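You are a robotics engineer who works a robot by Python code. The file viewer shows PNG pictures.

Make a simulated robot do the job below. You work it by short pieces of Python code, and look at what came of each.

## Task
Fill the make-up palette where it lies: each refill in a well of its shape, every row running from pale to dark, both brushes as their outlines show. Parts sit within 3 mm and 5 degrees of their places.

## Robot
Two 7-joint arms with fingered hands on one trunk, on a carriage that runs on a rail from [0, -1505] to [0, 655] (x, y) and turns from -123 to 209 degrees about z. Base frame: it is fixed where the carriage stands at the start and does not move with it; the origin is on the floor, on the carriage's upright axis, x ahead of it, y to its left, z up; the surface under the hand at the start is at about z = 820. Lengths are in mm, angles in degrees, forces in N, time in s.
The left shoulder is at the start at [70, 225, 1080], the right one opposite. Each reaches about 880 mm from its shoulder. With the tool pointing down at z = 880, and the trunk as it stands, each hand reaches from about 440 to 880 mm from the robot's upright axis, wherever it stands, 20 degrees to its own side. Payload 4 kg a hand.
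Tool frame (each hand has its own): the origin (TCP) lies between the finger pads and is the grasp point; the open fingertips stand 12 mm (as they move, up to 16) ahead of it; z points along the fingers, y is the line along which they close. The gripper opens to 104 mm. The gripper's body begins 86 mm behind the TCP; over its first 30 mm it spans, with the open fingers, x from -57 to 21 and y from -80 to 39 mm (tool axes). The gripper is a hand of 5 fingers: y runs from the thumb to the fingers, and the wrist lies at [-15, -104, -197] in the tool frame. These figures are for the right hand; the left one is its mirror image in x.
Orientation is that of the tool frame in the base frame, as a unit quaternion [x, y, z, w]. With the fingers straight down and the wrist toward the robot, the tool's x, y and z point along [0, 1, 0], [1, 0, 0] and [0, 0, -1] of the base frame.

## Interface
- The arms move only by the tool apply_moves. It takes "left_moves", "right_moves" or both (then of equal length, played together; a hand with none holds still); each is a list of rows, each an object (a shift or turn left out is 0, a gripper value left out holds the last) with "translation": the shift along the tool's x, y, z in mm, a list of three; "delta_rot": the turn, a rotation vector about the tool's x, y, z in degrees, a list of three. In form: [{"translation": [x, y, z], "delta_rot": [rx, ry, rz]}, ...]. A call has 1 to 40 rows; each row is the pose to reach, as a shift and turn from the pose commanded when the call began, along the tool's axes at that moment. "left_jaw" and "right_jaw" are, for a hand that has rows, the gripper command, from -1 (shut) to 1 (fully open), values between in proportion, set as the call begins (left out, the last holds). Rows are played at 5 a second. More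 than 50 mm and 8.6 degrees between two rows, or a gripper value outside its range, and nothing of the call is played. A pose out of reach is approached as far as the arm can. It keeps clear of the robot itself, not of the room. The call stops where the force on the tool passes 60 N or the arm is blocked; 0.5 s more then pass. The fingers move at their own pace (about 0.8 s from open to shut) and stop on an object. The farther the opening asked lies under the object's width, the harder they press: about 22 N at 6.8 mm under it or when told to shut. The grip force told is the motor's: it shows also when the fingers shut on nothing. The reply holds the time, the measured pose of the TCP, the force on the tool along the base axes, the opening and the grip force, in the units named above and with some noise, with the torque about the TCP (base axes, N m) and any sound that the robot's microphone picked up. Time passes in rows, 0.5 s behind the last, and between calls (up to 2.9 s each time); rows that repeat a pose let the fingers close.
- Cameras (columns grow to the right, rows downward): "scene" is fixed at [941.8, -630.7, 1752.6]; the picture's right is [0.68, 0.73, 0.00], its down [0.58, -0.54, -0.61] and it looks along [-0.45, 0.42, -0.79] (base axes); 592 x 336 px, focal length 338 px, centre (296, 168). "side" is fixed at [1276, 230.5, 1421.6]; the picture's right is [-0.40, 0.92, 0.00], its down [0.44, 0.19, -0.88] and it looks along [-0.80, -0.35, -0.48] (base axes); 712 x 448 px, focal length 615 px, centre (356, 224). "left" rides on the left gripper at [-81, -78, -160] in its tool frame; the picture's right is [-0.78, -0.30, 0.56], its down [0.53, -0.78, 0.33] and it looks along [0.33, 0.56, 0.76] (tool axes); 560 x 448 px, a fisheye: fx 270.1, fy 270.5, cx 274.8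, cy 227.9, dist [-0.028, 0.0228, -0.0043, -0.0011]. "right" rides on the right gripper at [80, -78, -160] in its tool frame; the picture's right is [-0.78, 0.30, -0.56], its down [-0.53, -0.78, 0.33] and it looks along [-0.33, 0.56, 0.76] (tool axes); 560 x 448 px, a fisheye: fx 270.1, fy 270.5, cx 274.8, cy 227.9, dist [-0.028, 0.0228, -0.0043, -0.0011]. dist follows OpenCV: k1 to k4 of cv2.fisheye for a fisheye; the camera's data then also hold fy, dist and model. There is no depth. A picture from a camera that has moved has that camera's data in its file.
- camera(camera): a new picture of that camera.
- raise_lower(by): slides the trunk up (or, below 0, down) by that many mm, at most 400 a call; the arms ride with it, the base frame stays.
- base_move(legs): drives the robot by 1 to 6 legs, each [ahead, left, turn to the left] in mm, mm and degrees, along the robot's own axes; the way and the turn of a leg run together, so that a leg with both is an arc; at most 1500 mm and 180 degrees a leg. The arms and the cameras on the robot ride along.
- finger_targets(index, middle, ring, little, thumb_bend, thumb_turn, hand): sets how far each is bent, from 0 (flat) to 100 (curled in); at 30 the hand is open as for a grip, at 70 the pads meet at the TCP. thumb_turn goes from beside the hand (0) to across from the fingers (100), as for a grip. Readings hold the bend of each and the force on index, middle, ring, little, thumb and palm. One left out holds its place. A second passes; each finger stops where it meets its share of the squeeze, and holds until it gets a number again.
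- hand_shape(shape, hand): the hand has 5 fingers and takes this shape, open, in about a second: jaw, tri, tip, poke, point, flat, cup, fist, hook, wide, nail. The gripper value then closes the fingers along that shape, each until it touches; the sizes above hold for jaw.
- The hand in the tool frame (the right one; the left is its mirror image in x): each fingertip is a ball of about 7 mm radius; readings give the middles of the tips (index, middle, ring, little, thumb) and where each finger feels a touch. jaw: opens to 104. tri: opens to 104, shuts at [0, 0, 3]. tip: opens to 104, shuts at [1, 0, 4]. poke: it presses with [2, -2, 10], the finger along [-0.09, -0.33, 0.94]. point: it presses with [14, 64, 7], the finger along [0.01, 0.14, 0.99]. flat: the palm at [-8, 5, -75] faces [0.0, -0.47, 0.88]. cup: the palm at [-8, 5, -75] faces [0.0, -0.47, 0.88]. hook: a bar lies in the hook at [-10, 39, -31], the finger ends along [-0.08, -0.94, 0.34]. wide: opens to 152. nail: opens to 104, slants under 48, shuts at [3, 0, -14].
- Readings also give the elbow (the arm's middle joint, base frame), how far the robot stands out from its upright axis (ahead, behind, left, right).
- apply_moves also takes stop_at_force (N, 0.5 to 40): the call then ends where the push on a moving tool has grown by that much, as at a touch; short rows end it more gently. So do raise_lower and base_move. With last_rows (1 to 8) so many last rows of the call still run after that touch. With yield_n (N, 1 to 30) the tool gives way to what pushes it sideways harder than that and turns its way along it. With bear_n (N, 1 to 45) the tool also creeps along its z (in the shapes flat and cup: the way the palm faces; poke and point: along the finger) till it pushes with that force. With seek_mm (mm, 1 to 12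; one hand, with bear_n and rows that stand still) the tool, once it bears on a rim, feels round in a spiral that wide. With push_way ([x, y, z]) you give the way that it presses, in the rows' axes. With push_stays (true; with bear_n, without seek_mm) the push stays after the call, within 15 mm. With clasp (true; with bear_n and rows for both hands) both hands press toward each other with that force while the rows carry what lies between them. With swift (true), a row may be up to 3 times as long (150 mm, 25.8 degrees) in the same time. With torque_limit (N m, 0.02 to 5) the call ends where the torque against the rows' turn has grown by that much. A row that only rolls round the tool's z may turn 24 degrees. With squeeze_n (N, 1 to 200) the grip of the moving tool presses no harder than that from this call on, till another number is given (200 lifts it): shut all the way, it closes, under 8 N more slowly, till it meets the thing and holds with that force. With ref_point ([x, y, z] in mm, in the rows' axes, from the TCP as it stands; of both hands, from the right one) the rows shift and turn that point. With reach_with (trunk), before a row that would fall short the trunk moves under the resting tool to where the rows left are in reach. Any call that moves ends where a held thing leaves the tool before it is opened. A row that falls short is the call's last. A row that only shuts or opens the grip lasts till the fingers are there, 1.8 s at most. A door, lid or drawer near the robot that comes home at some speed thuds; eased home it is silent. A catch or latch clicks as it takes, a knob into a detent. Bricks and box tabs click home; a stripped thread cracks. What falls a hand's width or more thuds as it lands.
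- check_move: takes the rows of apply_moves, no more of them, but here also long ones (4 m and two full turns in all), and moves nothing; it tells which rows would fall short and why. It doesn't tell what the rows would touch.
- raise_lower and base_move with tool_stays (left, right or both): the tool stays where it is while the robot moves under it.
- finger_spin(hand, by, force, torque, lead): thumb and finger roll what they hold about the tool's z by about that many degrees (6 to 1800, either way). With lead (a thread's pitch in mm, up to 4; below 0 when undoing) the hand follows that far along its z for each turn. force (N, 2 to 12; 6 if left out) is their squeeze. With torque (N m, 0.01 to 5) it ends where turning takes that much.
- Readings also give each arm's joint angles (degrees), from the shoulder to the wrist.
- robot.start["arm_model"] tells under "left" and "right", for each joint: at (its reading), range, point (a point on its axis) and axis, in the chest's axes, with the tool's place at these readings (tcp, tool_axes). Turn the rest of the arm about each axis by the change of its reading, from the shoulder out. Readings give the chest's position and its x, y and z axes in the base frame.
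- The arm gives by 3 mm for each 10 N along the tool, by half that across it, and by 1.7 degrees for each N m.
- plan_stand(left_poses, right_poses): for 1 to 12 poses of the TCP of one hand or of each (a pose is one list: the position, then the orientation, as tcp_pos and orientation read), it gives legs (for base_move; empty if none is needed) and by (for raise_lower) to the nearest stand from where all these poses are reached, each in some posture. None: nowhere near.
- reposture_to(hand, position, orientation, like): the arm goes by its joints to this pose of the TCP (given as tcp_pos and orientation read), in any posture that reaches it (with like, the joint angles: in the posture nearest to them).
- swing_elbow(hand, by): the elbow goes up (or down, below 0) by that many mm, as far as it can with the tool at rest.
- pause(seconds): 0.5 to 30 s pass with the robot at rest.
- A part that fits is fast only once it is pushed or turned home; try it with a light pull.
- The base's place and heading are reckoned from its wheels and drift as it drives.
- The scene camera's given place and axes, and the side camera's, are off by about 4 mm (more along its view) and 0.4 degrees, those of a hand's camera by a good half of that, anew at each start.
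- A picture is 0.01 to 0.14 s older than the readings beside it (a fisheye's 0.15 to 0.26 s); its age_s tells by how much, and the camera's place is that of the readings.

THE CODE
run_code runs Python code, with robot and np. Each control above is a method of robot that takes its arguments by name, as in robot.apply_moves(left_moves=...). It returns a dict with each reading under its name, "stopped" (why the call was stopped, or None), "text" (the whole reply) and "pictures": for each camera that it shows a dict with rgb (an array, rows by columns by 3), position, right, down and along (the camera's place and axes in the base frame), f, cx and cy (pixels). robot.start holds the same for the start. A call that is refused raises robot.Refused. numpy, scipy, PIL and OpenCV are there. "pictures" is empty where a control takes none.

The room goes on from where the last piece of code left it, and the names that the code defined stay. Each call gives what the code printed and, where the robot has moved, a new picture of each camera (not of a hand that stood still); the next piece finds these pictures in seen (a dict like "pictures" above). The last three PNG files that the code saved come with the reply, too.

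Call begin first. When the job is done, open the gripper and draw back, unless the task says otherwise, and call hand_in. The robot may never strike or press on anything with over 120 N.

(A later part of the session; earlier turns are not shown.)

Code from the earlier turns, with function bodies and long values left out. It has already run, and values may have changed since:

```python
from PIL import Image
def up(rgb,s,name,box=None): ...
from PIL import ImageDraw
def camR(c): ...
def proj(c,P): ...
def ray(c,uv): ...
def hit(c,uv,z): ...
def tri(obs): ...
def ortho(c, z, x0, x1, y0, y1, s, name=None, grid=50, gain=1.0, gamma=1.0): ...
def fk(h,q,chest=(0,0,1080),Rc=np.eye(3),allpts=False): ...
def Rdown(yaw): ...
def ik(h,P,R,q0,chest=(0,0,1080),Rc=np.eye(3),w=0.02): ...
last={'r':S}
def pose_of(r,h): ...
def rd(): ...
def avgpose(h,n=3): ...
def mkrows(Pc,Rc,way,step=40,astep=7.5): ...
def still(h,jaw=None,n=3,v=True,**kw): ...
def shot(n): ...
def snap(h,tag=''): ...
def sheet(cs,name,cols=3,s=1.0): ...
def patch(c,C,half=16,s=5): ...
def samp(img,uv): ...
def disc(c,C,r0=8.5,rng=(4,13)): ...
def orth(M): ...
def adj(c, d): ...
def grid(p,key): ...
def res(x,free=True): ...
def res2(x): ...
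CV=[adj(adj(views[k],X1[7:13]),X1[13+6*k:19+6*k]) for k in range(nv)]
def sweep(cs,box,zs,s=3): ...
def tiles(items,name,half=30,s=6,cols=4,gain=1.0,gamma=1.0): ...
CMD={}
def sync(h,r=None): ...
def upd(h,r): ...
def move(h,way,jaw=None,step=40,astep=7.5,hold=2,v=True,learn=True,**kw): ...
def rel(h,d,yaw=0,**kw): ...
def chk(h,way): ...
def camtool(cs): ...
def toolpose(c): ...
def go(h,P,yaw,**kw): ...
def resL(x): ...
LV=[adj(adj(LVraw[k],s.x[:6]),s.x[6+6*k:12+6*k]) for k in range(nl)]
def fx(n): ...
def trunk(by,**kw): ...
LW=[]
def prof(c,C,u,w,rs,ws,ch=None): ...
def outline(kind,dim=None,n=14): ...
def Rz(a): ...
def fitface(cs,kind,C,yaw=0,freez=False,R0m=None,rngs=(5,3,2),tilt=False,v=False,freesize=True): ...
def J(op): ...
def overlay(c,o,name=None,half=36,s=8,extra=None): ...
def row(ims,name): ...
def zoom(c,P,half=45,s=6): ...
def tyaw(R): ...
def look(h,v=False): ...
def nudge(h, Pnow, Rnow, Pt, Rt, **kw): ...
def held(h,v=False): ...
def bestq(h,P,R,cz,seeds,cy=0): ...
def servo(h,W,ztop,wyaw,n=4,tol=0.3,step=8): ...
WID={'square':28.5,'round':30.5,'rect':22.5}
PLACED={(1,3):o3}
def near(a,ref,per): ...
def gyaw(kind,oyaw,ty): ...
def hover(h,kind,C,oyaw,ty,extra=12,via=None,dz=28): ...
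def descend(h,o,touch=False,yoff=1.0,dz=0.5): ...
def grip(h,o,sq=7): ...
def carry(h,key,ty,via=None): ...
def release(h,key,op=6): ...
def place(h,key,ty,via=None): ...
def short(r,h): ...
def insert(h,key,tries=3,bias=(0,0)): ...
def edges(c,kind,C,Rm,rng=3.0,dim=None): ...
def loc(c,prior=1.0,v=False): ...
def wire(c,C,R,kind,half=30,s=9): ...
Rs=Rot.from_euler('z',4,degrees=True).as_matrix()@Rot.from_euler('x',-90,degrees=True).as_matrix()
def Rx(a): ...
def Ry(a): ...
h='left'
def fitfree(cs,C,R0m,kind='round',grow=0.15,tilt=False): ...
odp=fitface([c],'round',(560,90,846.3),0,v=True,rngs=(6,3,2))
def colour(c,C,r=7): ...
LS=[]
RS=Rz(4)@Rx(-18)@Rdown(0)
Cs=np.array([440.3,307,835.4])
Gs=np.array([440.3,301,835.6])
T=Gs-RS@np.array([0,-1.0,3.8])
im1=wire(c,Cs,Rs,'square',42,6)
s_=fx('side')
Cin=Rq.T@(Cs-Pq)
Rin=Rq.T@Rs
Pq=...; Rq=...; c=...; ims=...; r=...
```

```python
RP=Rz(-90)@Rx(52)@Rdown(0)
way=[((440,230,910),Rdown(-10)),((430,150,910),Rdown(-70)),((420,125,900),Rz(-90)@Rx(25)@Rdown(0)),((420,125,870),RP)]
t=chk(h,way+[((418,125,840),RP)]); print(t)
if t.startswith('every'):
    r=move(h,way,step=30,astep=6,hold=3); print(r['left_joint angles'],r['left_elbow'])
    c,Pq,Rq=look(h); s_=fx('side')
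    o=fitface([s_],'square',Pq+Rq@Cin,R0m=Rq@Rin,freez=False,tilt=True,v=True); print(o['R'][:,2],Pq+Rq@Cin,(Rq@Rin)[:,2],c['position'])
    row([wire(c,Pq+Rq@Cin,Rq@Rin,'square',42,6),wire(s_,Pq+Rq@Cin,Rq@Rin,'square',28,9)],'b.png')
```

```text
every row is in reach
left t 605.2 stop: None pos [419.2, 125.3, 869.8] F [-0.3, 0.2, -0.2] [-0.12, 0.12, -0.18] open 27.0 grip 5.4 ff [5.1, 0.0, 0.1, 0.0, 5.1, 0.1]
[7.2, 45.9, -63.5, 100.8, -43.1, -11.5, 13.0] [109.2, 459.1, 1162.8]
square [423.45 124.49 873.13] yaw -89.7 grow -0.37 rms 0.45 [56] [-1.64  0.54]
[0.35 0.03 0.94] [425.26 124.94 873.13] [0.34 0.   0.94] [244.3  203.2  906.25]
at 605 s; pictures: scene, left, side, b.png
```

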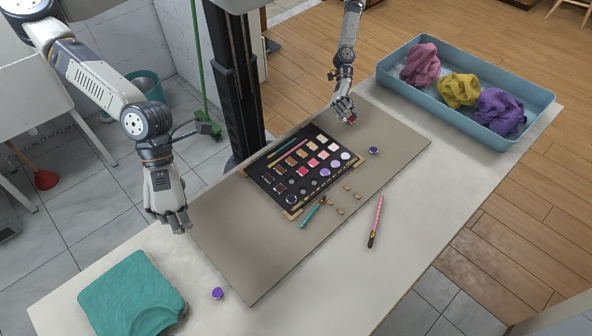

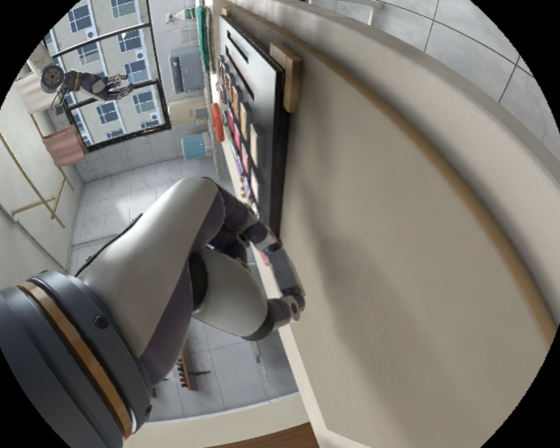

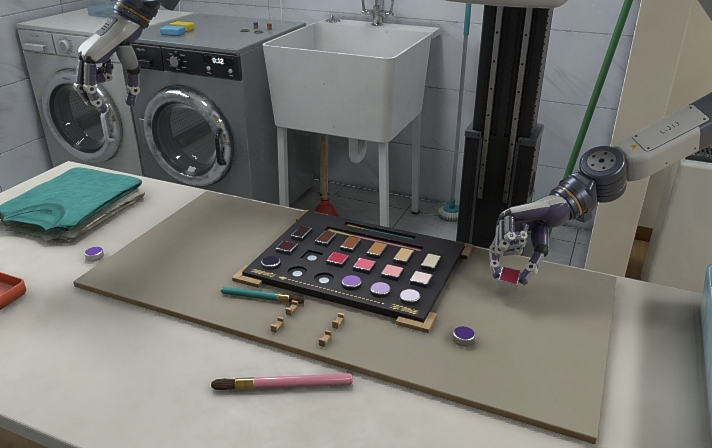

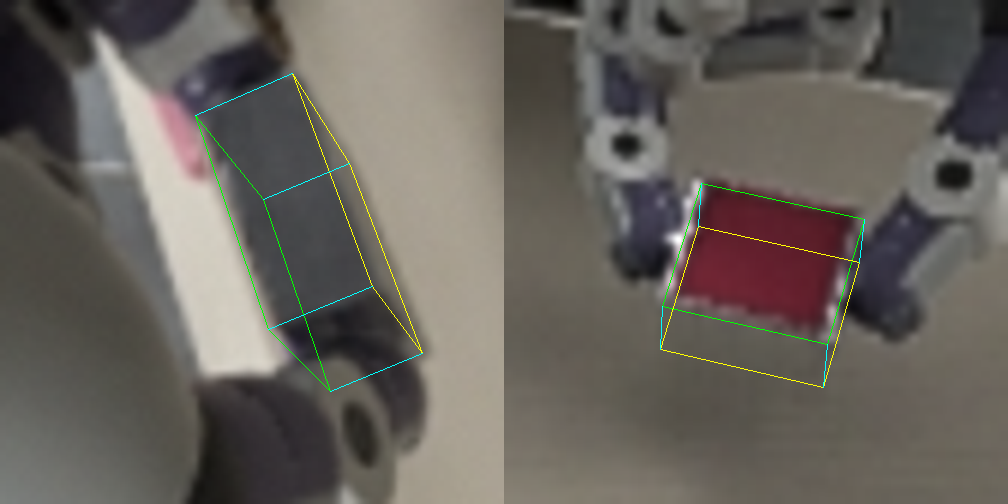

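```python
rel(h,(0,0,-17),step=6,hold=1,v=False)
Pc,Rc=CMD[h]
r=move(h,[(Pc+[0,0,-5.5],Rc),(Pc+[-3,0,-9.5],Rc),(Pc+[-3.3,0,-11.5],Rc)],step=0.8,hold=0,stop_at_force=3,learn=False)
c,Pq,Rq=look(h); s_=fx('side')
o=fitface([s_],'square',(420,124.5,847),R0m=Ry(6)@Rz(-90),tilt=True,v=True,rngs=(6,3,2)); print(o['R'][:,2])
row([zoom(c,Pq,50,5),wire(s_,o['C'],o['R'],'square',28,9)],'b.png')
```

```text
left t 610.1 stop: None pos [416.9, 125.0, 842.4] F [0.9, 0.5, 1.5] None open 27.4 grip 6.4 ff [4.9, 0.0, 0.1, 0.0, 6.1, 0.0]
square [418.29 123.7  847.  ] yaw -90.7 grow 0.01 rms 0.65 [56] [ 0.03 -4.82]
[ 0.02 -0.    1.  ]
at 610 s; pictures: scene, left, side, b.png
```

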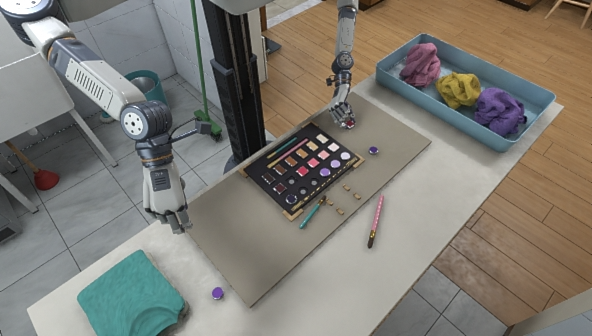

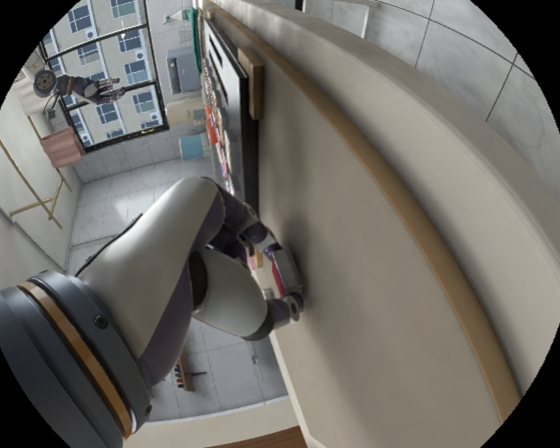

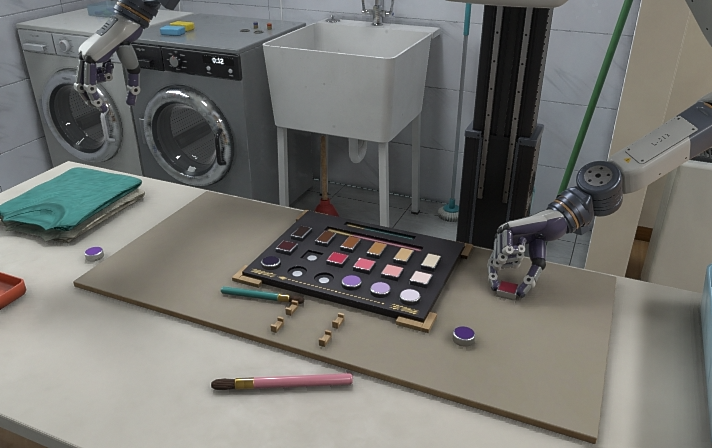

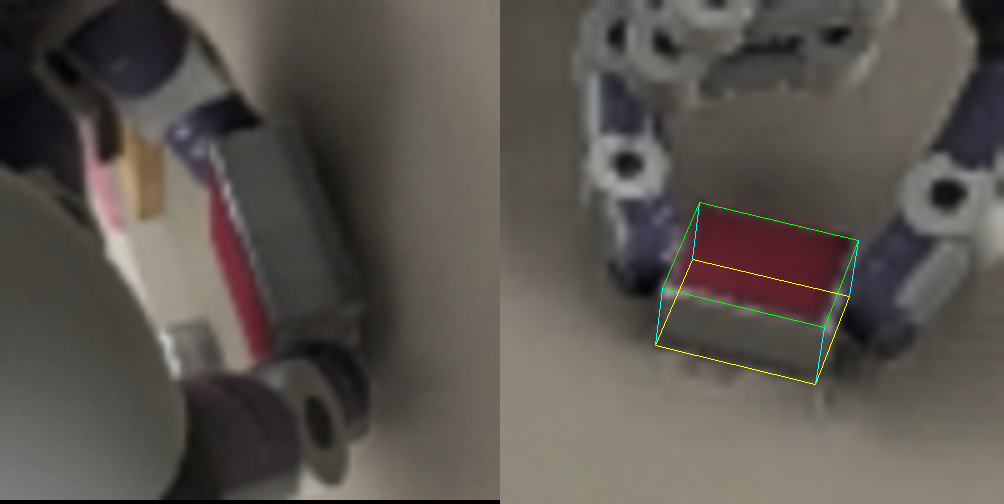

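```python
r=rel(h,(0,0,0.8),jaw=J(44),hold=4,learn=False)
rel(h,(0,0,35),step=7,hold=0,v=False)
way=[((440,140,920),Rz(-80)@Rx(20)@Rdown(0)),((480,170,930),Rdown(-40))]
print(chk(h,way)); r=move(h,way,hold=3); c,Pq,Rq=look(h); odr=fitface([c],'square',(418.3,123.7,846.3),0,v=True,rngs=(6,3,2))
s_=fx('side'); print('dark red',colour(s_,odr['C'],5),'crimson',colour(s_,PLACED[(1,3)]['C'],5),'maroon',colour(s_,PLACED[(1,5)]['C'],5))
way=[((520,300,1050),Rdown(-20)),((520,440,1250),Rdown(-20))]
print(chk(h,way)); r=move(h,way,hold=2); print(r['left_joint angles'])
r=trunk(-160); print(r['right_joint angles'])
```

```text
left t 612.1 stop: None pos [416.8, 125.1, 842.3] F [0.3, 0.6, 0.8] [0.08, -0.01, 0.5] open 45.1 grip 0.1 ff [0.0, 0.0, 0.0, 0.0, 0.3, 0.0]
every row is in reach
left t 616.4 stop: None pos [479.4, 169.8, 929.5] F [0.0, 0.1, 0.6] [0.04, 0.1, -0.37] open 45.1 grip 0.1 ff [0.0, 0.0, 0.0, 0.0, 0.0, 0.1]
square [418.21 124.04 846.3 ] yaw 0.5 grow 0.15 rms 0.14 [56] 
dark red [122.12  40.95  56.92] crimson [172.94  57.3   81.04] maroon [70.94 40.93 45.67]
every row is in reach
left t 619.3 stop: None pos [517.2, 440.7, 1251.4] F [0.2, 0.4, -0.1] [-0.62, 0.19, 0.69] open 45.1 grip 0.0 ff [0.1, 0.0, 0.1, 0.0, 0.0, 0.1]
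[75.5, 85.5, -67.5, 102.4, 93.0, -61.3, -3.8]
trunk [-0.2, 0.2, 1248.4] None [518.3, 441.0, 1092.5] [498.7, -558.5, 931.6]
[77.7, 87.6, -97.8, 99.2, -128.1, 46.2, -119.1]
at 622 s; pictures: scene, right, left, side
```

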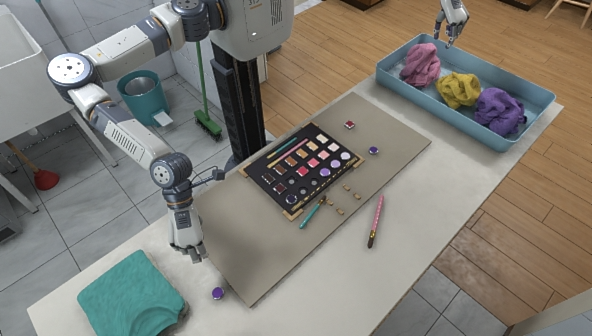

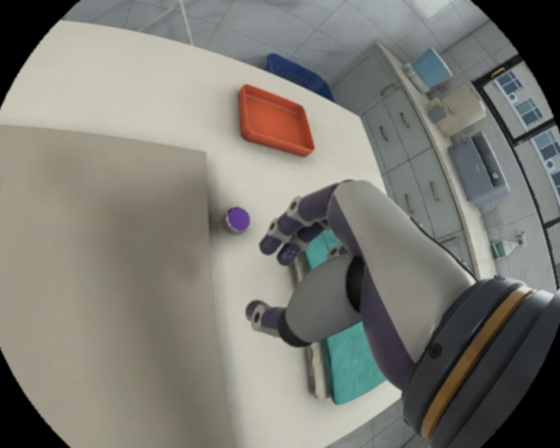

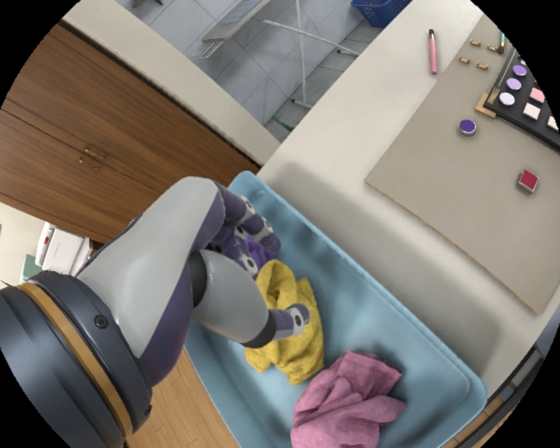

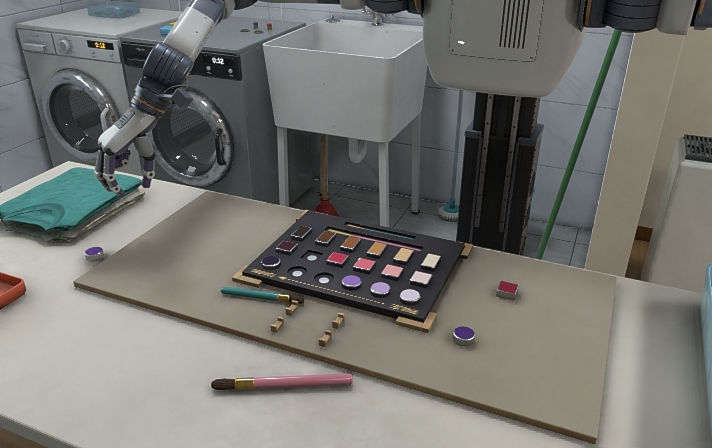

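```python
r=go('right',(520,-300,930),-10,hold=1); print(r['right_joint angles'])
o=hover('right','square',odr['C'],odr['yaw'],0,via=[((500,-50,910),Rdown(0))])
o=descend('right',o,yoff=0.3,dz=0.1)
o=grip('right',o)
place('right',(1,4),0,via=[((480,-50,900),Rdown(0))])
```

```text
right t 623.9 stop: None pos [517.6, -298.8, 930.0] F [0.1, -0.4, -0.3] None open 34.8 grip 0.1 ff [0.1, 0.0, 0.0, 0.0, 0.0, 0.0]
[77.3, 67.6, -97.9, 118.8, -141.2, 62.2, -102.9]
square [419.95 124.19 846.3 ] yaw 0.7 grow 0.07 rms 0.18 [56] 
 hover [417.48 123.07 872.63] tyaw 0.7 discs (0, 0) [69.3, -0.7, -103.5, 101.8, -148.6, 93.2, -72.7]
 around [ 0.7  -1.17 -1.21] dyaw -0.2 discs (0, 0) rms 0.11
 around [-0.82  0.65  1.96] dyaw -0.4 discs (0, 0) rms 0.15
 around [-0.23  0.82 -0.45] dyaw -0.1 discs (0, 0) rms 0.15
 grip 27.9 [3.0, 2.8, 0.1, 0.0, 5.7, 0.0] [0.3, -0.7, -1.2]
 held [416.99 123.49 893.47] yaw 1.0 inh [-0.1  -0.01 -0.49] dyaw 0.3 grow 0.30 rms 0.19 [56] discs (0, 1)
 lifted 27.9 [3.0, 2.7, 0.1, 0.0, 5.7, 0.0]
 over (1, 4) [75.7, 58.5, -109.6, 125.8, -155.7, 63.6, -90.4] 27.9
  servo err [  0.84  -0.22 -10.71] dyaw -0.1 discs (1, 10) rms 0.16 inh [-0.16  0.08 -0.49]
  servo err [ 0.06 -0.14  0.4 ] dyaw 0.4 discs (1, 11) rms 0.18 inh [-0.16  0.09 -0.49]
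right t 643.2 stop: stopped in row 9 (right hand): the force on the tool changed by as muc pos [463.0, -209.9, 860.0] F [0.1, -0.9, 1.0] None open 27.7 grip 6.8 ff [3.1, 2.7, 0.1, 0.0, 5.6, 0.1]
 held [ 462.33 -209.97  859.81] yaw -0.1 inh [-0.31  0.22 -0.49] dyaw 0.3 grow 0.35 rms 0.17 [56] discs (1, 10)
 released 34.7 [0.0, 0.1, 0.0, 0.0, 0.0, 0.0] [0.0, 0.0, -0.4]
 seat (1, 4) off [-0.26  0.63] yaw 0.3 rms 0.24 [56, 54]
at 647 s; pictures: scene, right, side, pick.png, place.png
```

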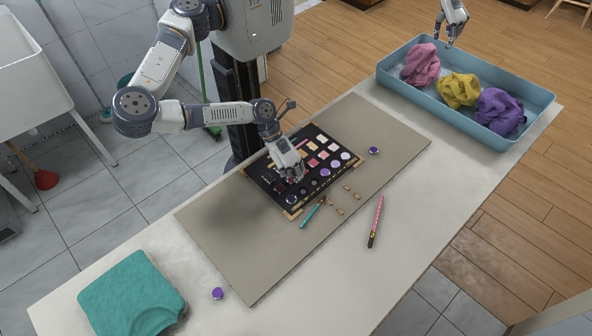

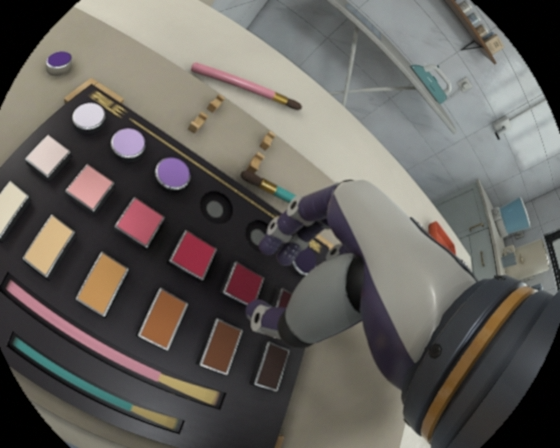

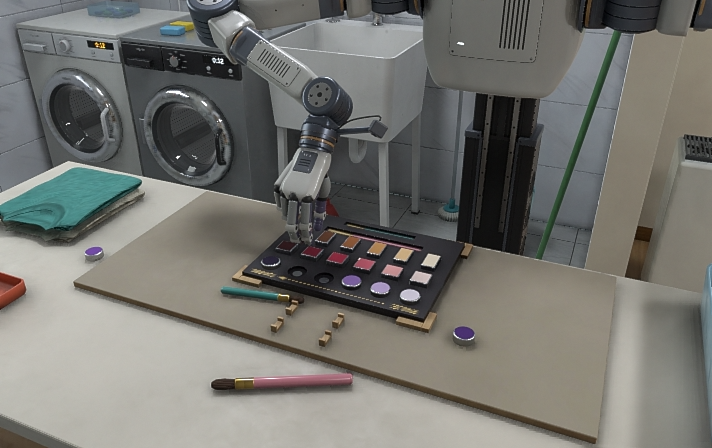

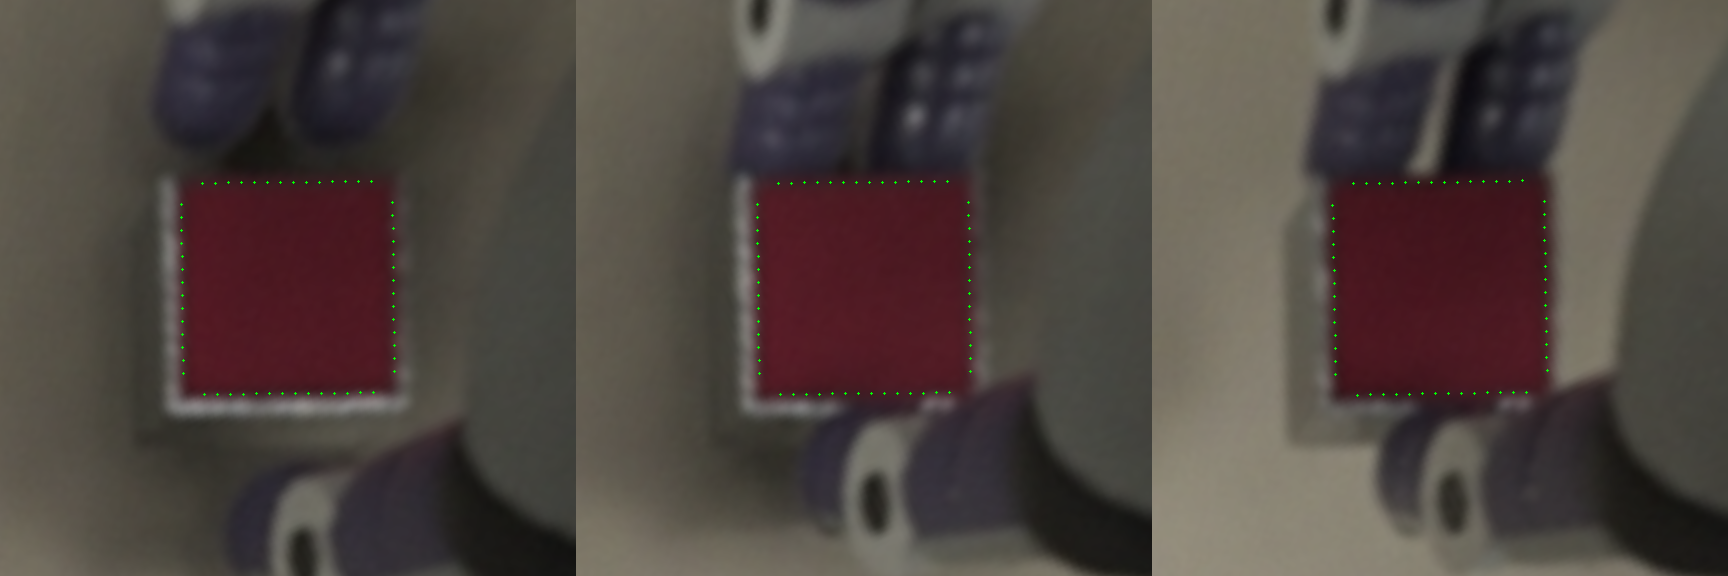

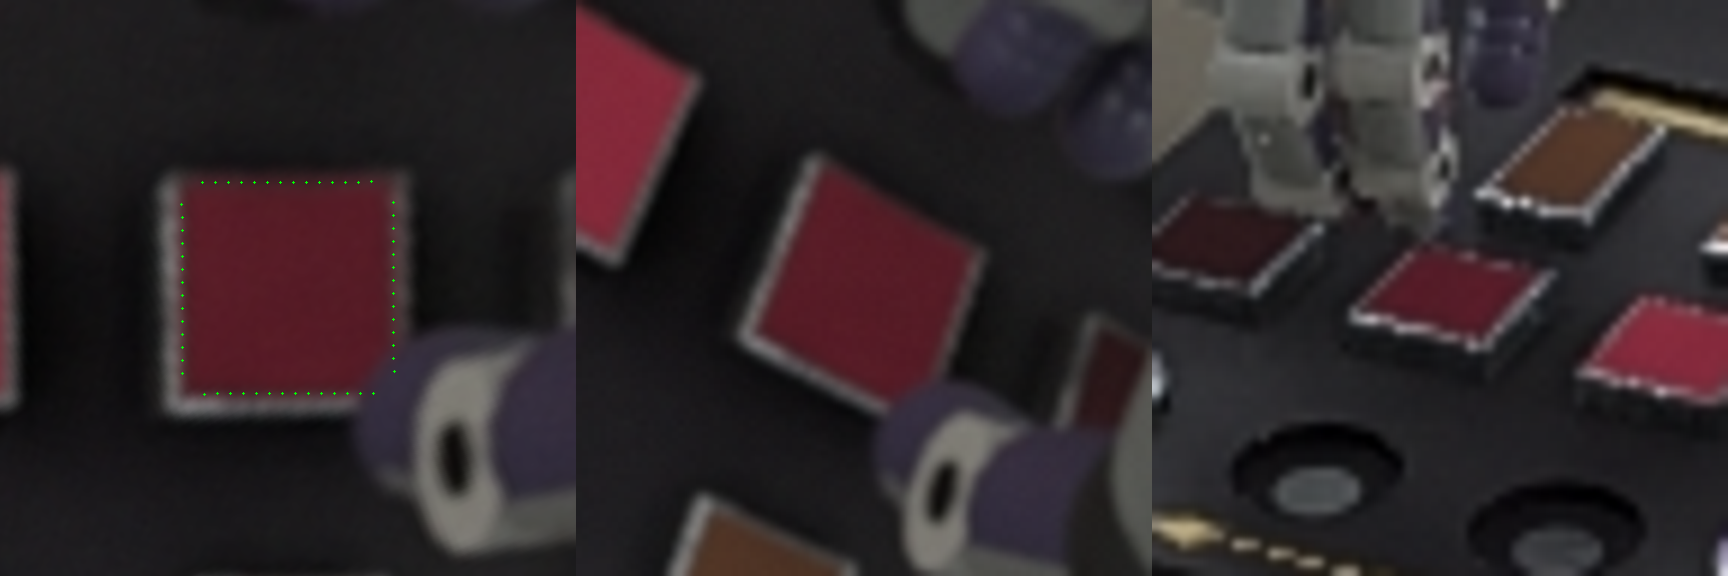

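```python
o=hover('right','round',odp['C'],0,0)
o=descend('right',o,yoff=0.3,dz=0.1)
o=grip('right',o)
place('right',(0,4),0)
```

```text
round [560.58  89.11 846.3 ] yaw 0.0 grow -0.02 rms 0.24 [56] 
 hover [557.77  89.86 873.78] tyaw 0.1 discs (0, 0) [73.7, 4.4, -100.9, 84.0, -143.8, 75.1, -87.4]
 around [0.   0.23 0.3 ] dyaw 0.0 discs (0, 0) rms 0.22
 grip 25.1 [3.3, 2.6, 0.0, 0.0, 5.9, 0.1] [-0.1, 0.7, 1.2]
 held [557.86  90.53 896.08] yaw -0.0 inh [ 0.5  -1.68  0.4 ] dyaw 0.0 grow 0.01 rms 0.29 [54] discs (0, 1)
 lifted 23.5 [3.8, 3.1, 0.1, 0.0, 6.4, 0.0]
Traceback (most recent call last):
  File "code71", line 4, in <module>
    o=grip('right',o)
  File "code30", line 43, in grip
    assert r[h+'_opening']>WID[kind]-6 and o2['rms']<0.7
           ^^^^^^^^^^^^^^^^^^^^^^^^^^^^^^^^^^^^^^^^^^^^^
AssertionError
at 657 s; pictures: scene, right, side, pick.png
```

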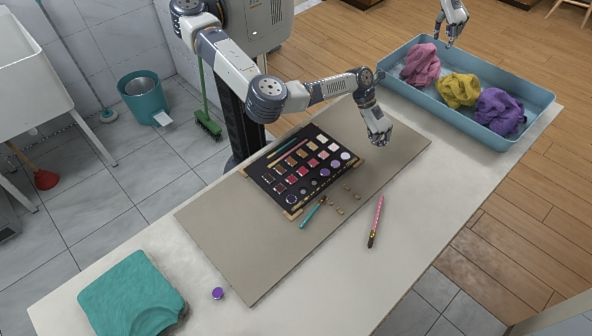

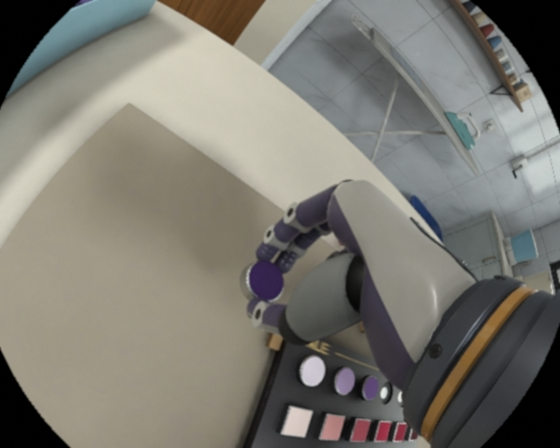

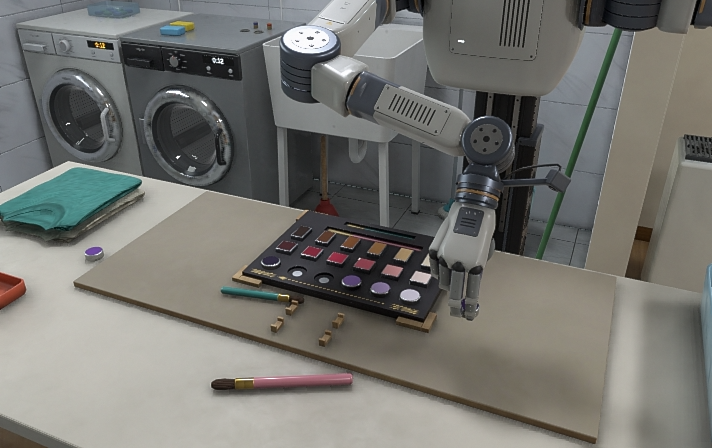

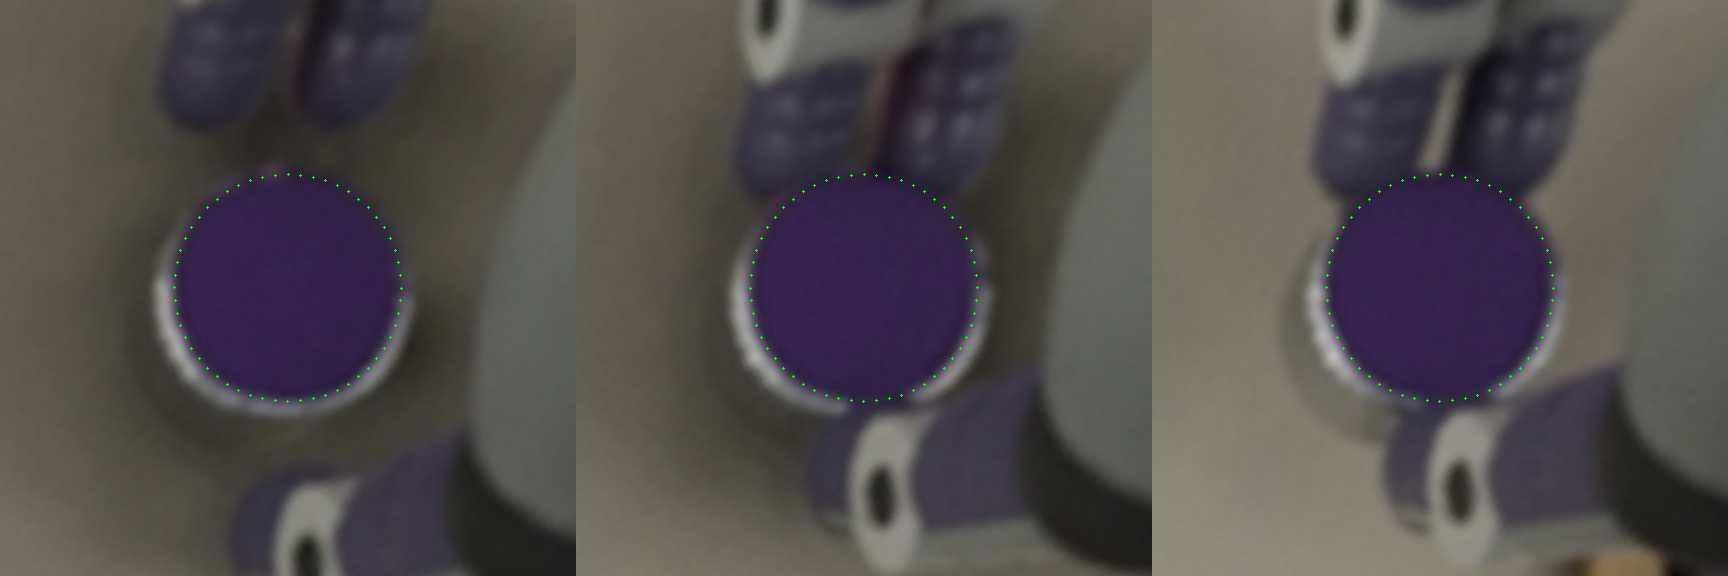

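```python
place('right',(0,4),0)
```

```text
over (0, 4) [76.1, 54.4, -105.9, 115.8, -150.2, 59.5, -96.1] 23.1
  servo err [ 0.25 -1.25 -9.07] dyaw 0.0 discs (1, 10) rms 0.27 inh [ 0.88 -1.57  0.4 ]
  servo err [ 0.5   0.09 -0.87] dyaw 0.0 discs (1, 9) rms 0.30 inh [ 0.85 -1.64  0.4 ]
  servo err [ 0.12  0.64 -0.2 ] dyaw 0.0 discs (1, 9) rms 0.37 inh [ 0.26 -1.51  0.4 ]
  servo err [-0.44 -0.15  0.04] dyaw 0.0 discs (1, 9) rms 0.32 inh [ 0.18 -1.53  0.4 ]
  servo err [-0.74  0.04 -0.96] dyaw 0.0 discs (1, 10) rms 0.30 inh [ 0.25 -1.48  0.4 ]
  servo err [0.57 0.36 0.76] dyaw 0.0 discs (1, 9) rms 0.32 inh [ 0.02 -1.4   0.4 ]
right t 667.3 stop: stopped in row 11 (right hand): the force on the tool changed by as mu pos [518.4, -210.4, 859.5] F [-0.9, 0.8, -0.2] None open 24.3 grip 6.7 ff [4.1, 2.4, 0.1, 0.0, 6.8, 0.0]
 held [ 516.08 -209.99  858.87] yaw 0.1 inh [-0.02 -1.41  0.4 ] dyaw 0.0 grow -0.04 rms 0.32 [55] discs (1, 10)
 released 37.3 [0.2, 0.1, 0.0, 0.0, 0.0, 0.0] [0.2, -0.5, 0.2]
 seat (0, 4) off [-0.02 -0.36] yaw 0.2 rms 0.28 [56, 56]
at 671 s; pictures: scene, right, side, place.png
```

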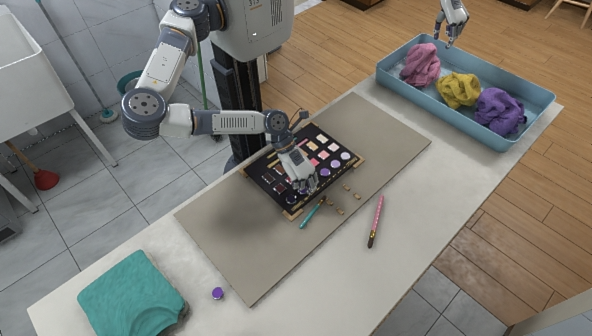

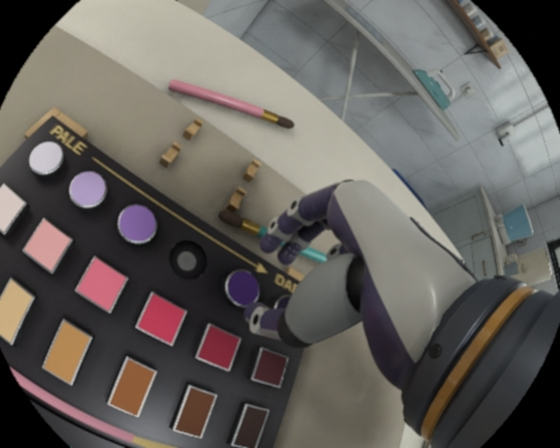

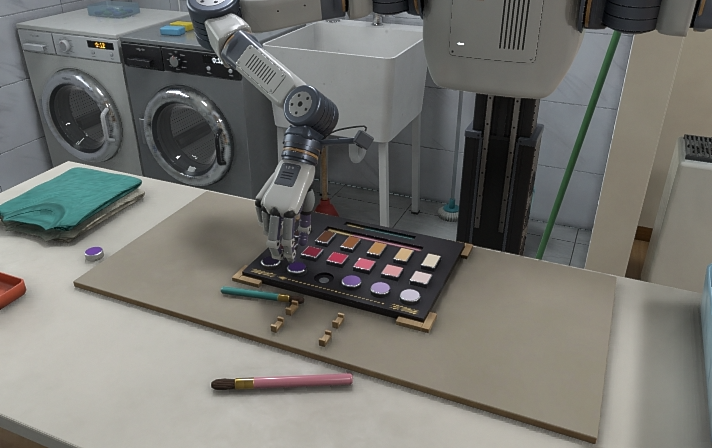

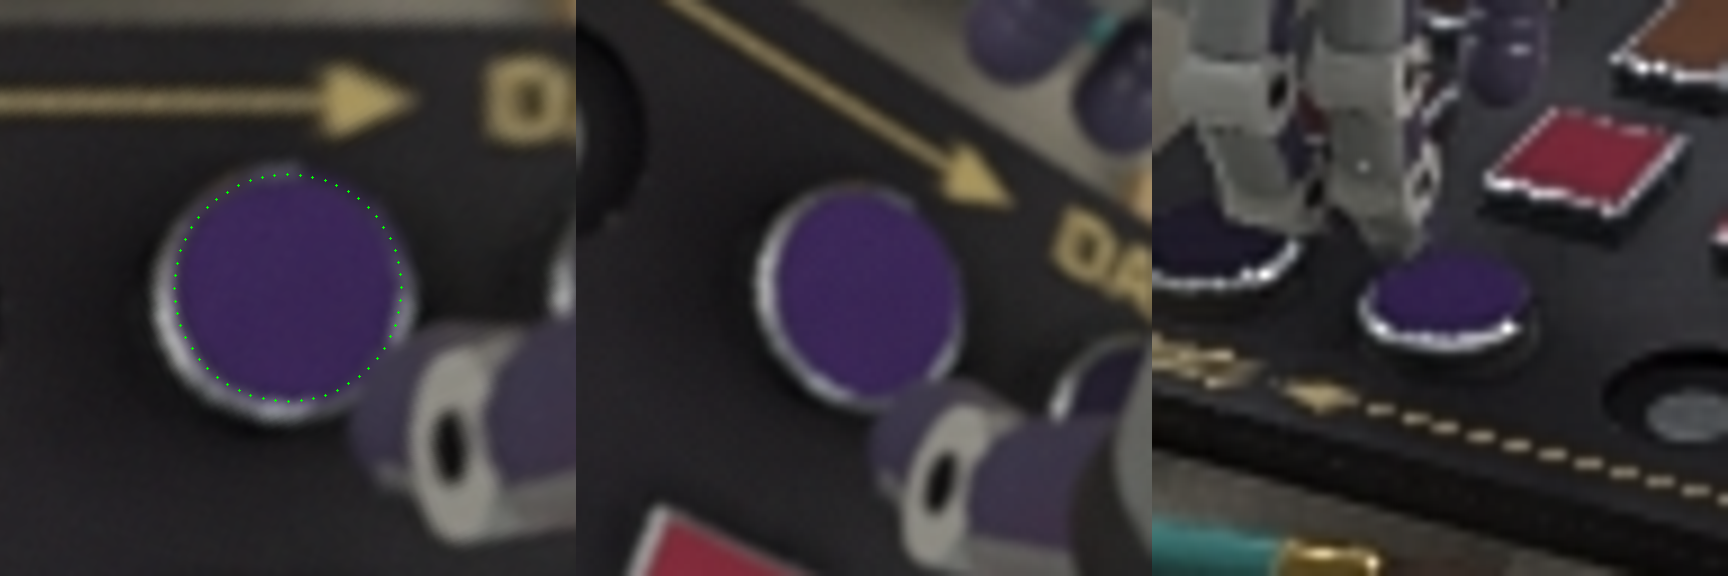

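```python
WID['round']=30.5
o=hover('right','round',(587.5,-592.8,834.4),0,-35,via=[((560,-400,900),Rdown(-20))])
o=descend('right',o,yoff=0.3,dz=-0.2)
try: o=grip('right',o); ok=True
except AssertionError: ok=last['r']['right_opening']>22 and min(last['r']['right_finger forces'][:2])>1
if ok: place('right',(0,3),0,via=[((550,-400,900),Rdown(-20))])
```

```text
round [ 586.22 -593.6   834.4 ] yaw 0.0 grow 0.06 rms 0.18 [56] 
 hover [ 586.63 -593.4   863.18] tyaw -35.1 discs (0, 0) [75.6, 68.5, -103.5, 70.9, -122.9, 37.5, -118.1]
 around [-0.1   0.   -0.05] dyaw 0.0 discs (0, 0) rms 0.18
 grip 25.2 [4.2, 3.4, 0.1, 0.0, 7.4, 0.0] [-0.2, -0.7, 0.3]
 held [ 586.82 -592.11  894.81] yaw 0.0 inh [-0.3  -0.46 -0.04] dyaw 0.0 grow 0.20 rms 0.25 [56] discs (0, 0)
 lifted 25.2 [4.3, 3.4, 0.0, 0.0, 7.5, 0.1]
 over (0, 3) [76.1, 46.5, -105.3, 115.3, -149.6, 65.8, -91.7] 22.6
  servo err [ 0.09 -0.44 -9.62] dyaw 0.0 discs (0, 11) rms 0.26 inh [ 0.23 -0.53 -0.04]
  servo err [ 0.26 -0.61 -0.05] dyaw 0.0 discs (0, 11) rms 0.29 inh [ 0.29 -0.46 -0.04]
  servo err [-0.42  0.16 -0.64] dyaw 0.0 discs (0, 9) rms 0.30 inh [ 0.28 -0.49 -0.04]
right t 690.9 stop: stopped in row 13 (right hand): the force on the tool changed by as mu pos [518.3, -160.9, 859.0] F [-0.5, -0.5, 0.4] None open 23.9 grip 7.1 ff [4.4, 3.8, 0.1, 0.1, 7.2, 0.0]
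 held [ 517.18 -160.33  859.4 ] yaw -0.2 inh [-0.05 -0.3  -0.05] dyaw 0.0 grow 0.26 rms 0.28 [55] discs (0, 10)
 released 37.1 [0.0, 0.3, 0.0, 0.0, 0.0, 0.1] [-0.3, 0.0, 0.0]
 seat (0, 3) off [ 0.15 -0.51] yaw 0.2 rms 0.23 [56, 56]
at 695 s; pictures: scene, right, side, pick.png, place.png
```

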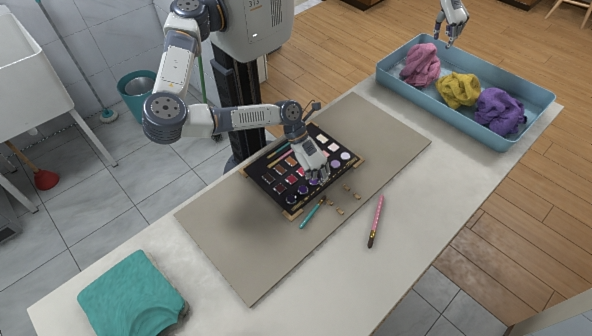

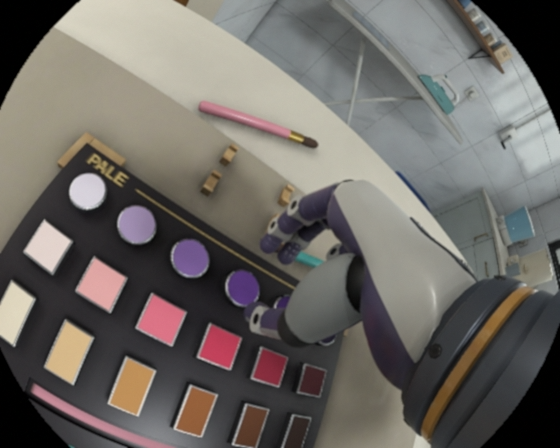

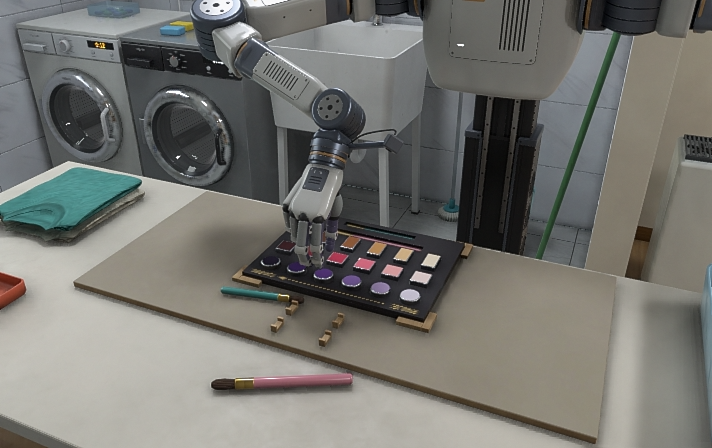

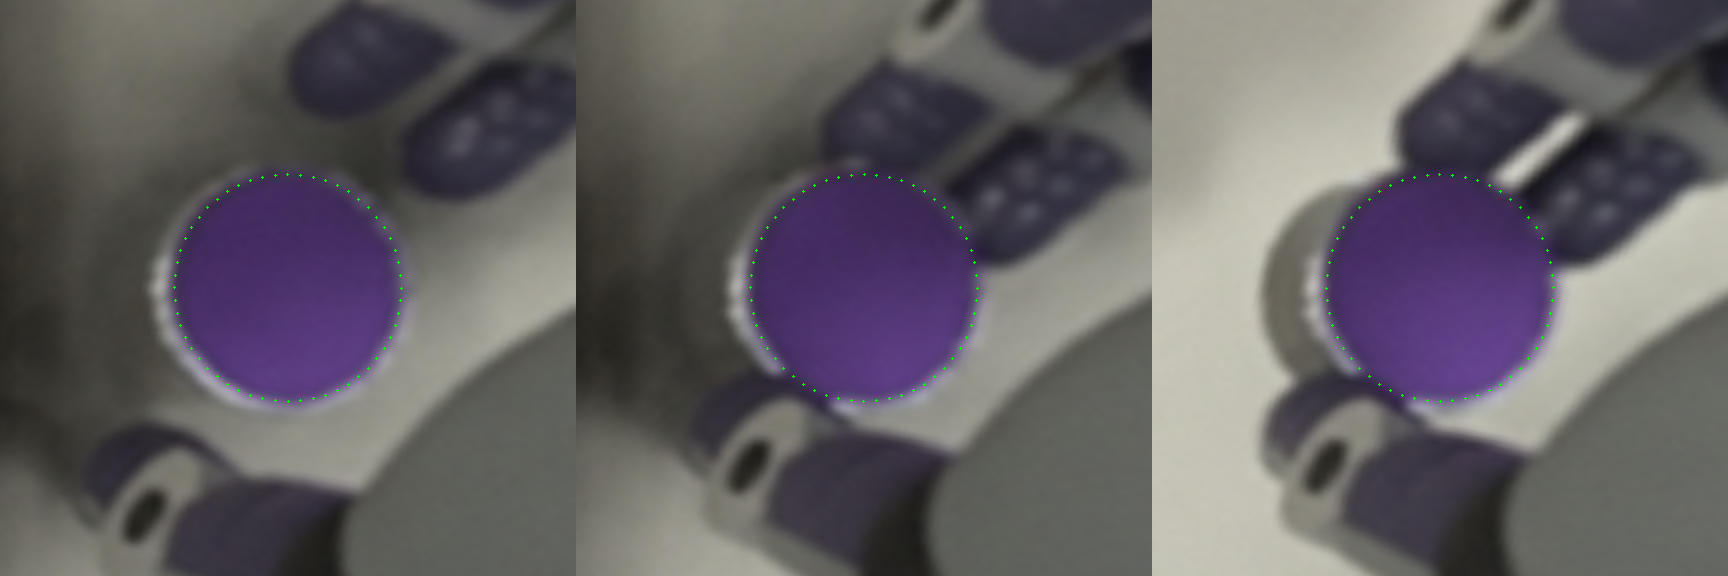

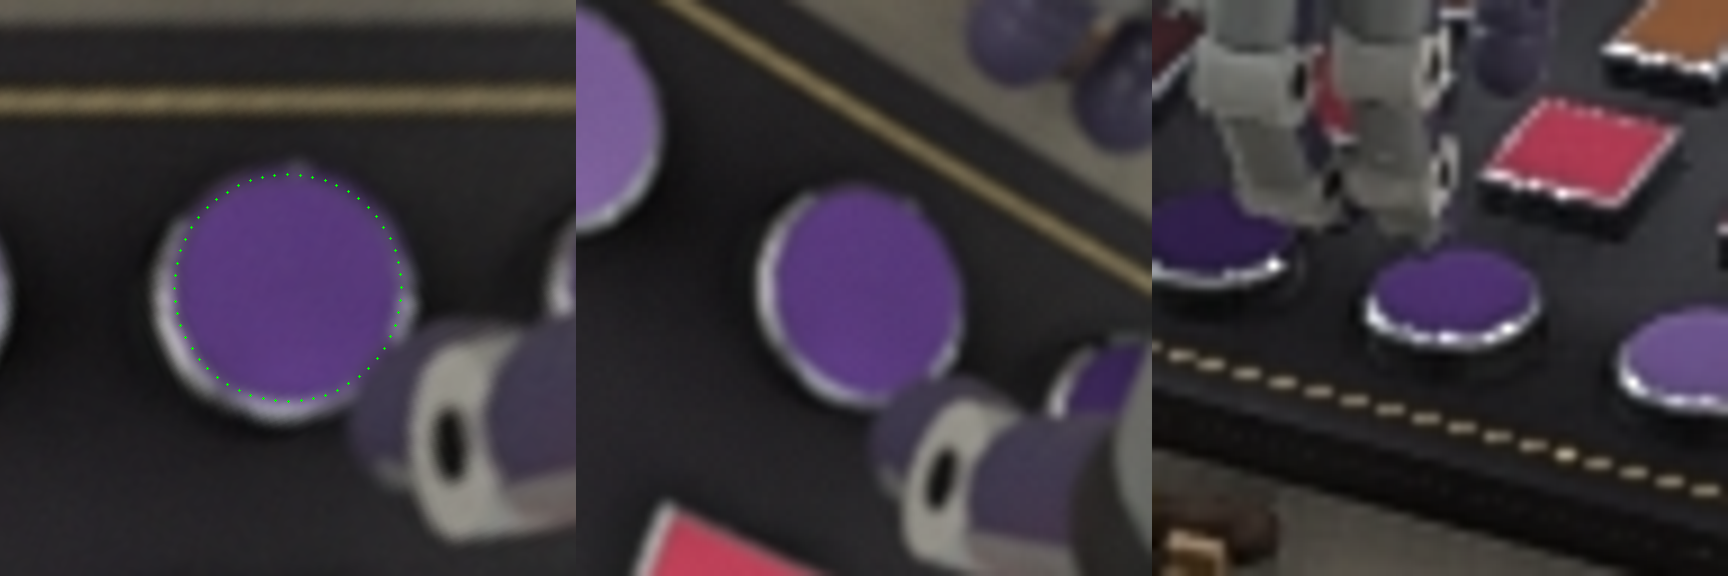

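```python
BV=[]
for P,yaw in [((620,-290,900),-10),((740,-190,900),10),((640,-190,900),0)]:
    r=go('right',P,yaw,v=False,hold=3)
    if r: c,Pq,Rq=look('right'); BV.append(c); print(P,c['n'],r['right_joint angles'])
def strip(c,A,B,z,w=22,m=12,s=7,gain=1.0,gamma=1.0):
    A=np.array([A[0],A[1],z],float);B=np.array([B[0],B[1],z],float); L=np.linalg.norm(B-A); u=(B-A)/L; n=np.array([-u[1],u[0],0])
    a=-m+(np.arange(int((L+2*m)*s))+0.5)/s; b=w-(np.arange(int(2*w*s))+0.5)/s
    P=A+a[None,:,None]*u+b[:,None,None]*n; im=samp(np.asarray(c['rgb']),proj(c,P))
    im=Image.fromarray(np.clip(255*(im/255.*gain)**gamma,0,255).astype(np.uint8)); D=ImageDraw.Draw(im)
    for t in np.arange(0,L+m,10):
        for q in (-10,-5,0,5,10):
            x,y=(t+m)*s,(w-q)*s; k=2 if q==0 else 0; D.line([x-k,y,x+k,y],fill=(0,255,255)); D.line([x,y-k,x,y+k],fill=(0,255,255))
        D.text(((t+m)*s-6,2),str(int(t)),fill=(255,255,0))
    return im
def col(ims,name):
    I=Image.new('RGB',(max(i.width for i in ims),sum(i.height for i in ims))); y=0
    for i in ims: I.paste(i,(0,y)); y+=i.height
    I.save(name)
s_=fx('side')
col([strip(c,(601,-304),(575,-169),838.5,s=9,w=17) for c in [BV[0],CV[8],CV[10],s_]],'a.png')
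col([strip(c,(696,-28),(780,-195),827.5,w=17) for c in [BV[1],BV[2],LV[2],s_]],'b.png')
col([strip(CV[k],(364,-40),(364.8,-230),848.5,w=14,gain=2,gamma=0.8) for k in [0,4,6]]+[strip(CV[k],(333,-65),(333.6,-205),848.5,w=14,gain=2,gamma=0.8) for k in [0,4,6]],'c.png')
```

```text
(620, -290, 900) (0, 3) [80.4, 53.6, -101.9, 96.4, -135.3, 54.1, -107.6]
(740, -190, 900) (0, 0) [80.7, 29.2, -101.0, 61.6, -111.9, 39.6, -143.8]
(640, -190, 900) (0, 2) [81.3, 41.5, -102.8, 92.1, -134.4, 53.3, -109.4]
at 699 s; pictures: scene, right, side, a.png, b.png, c.png
```

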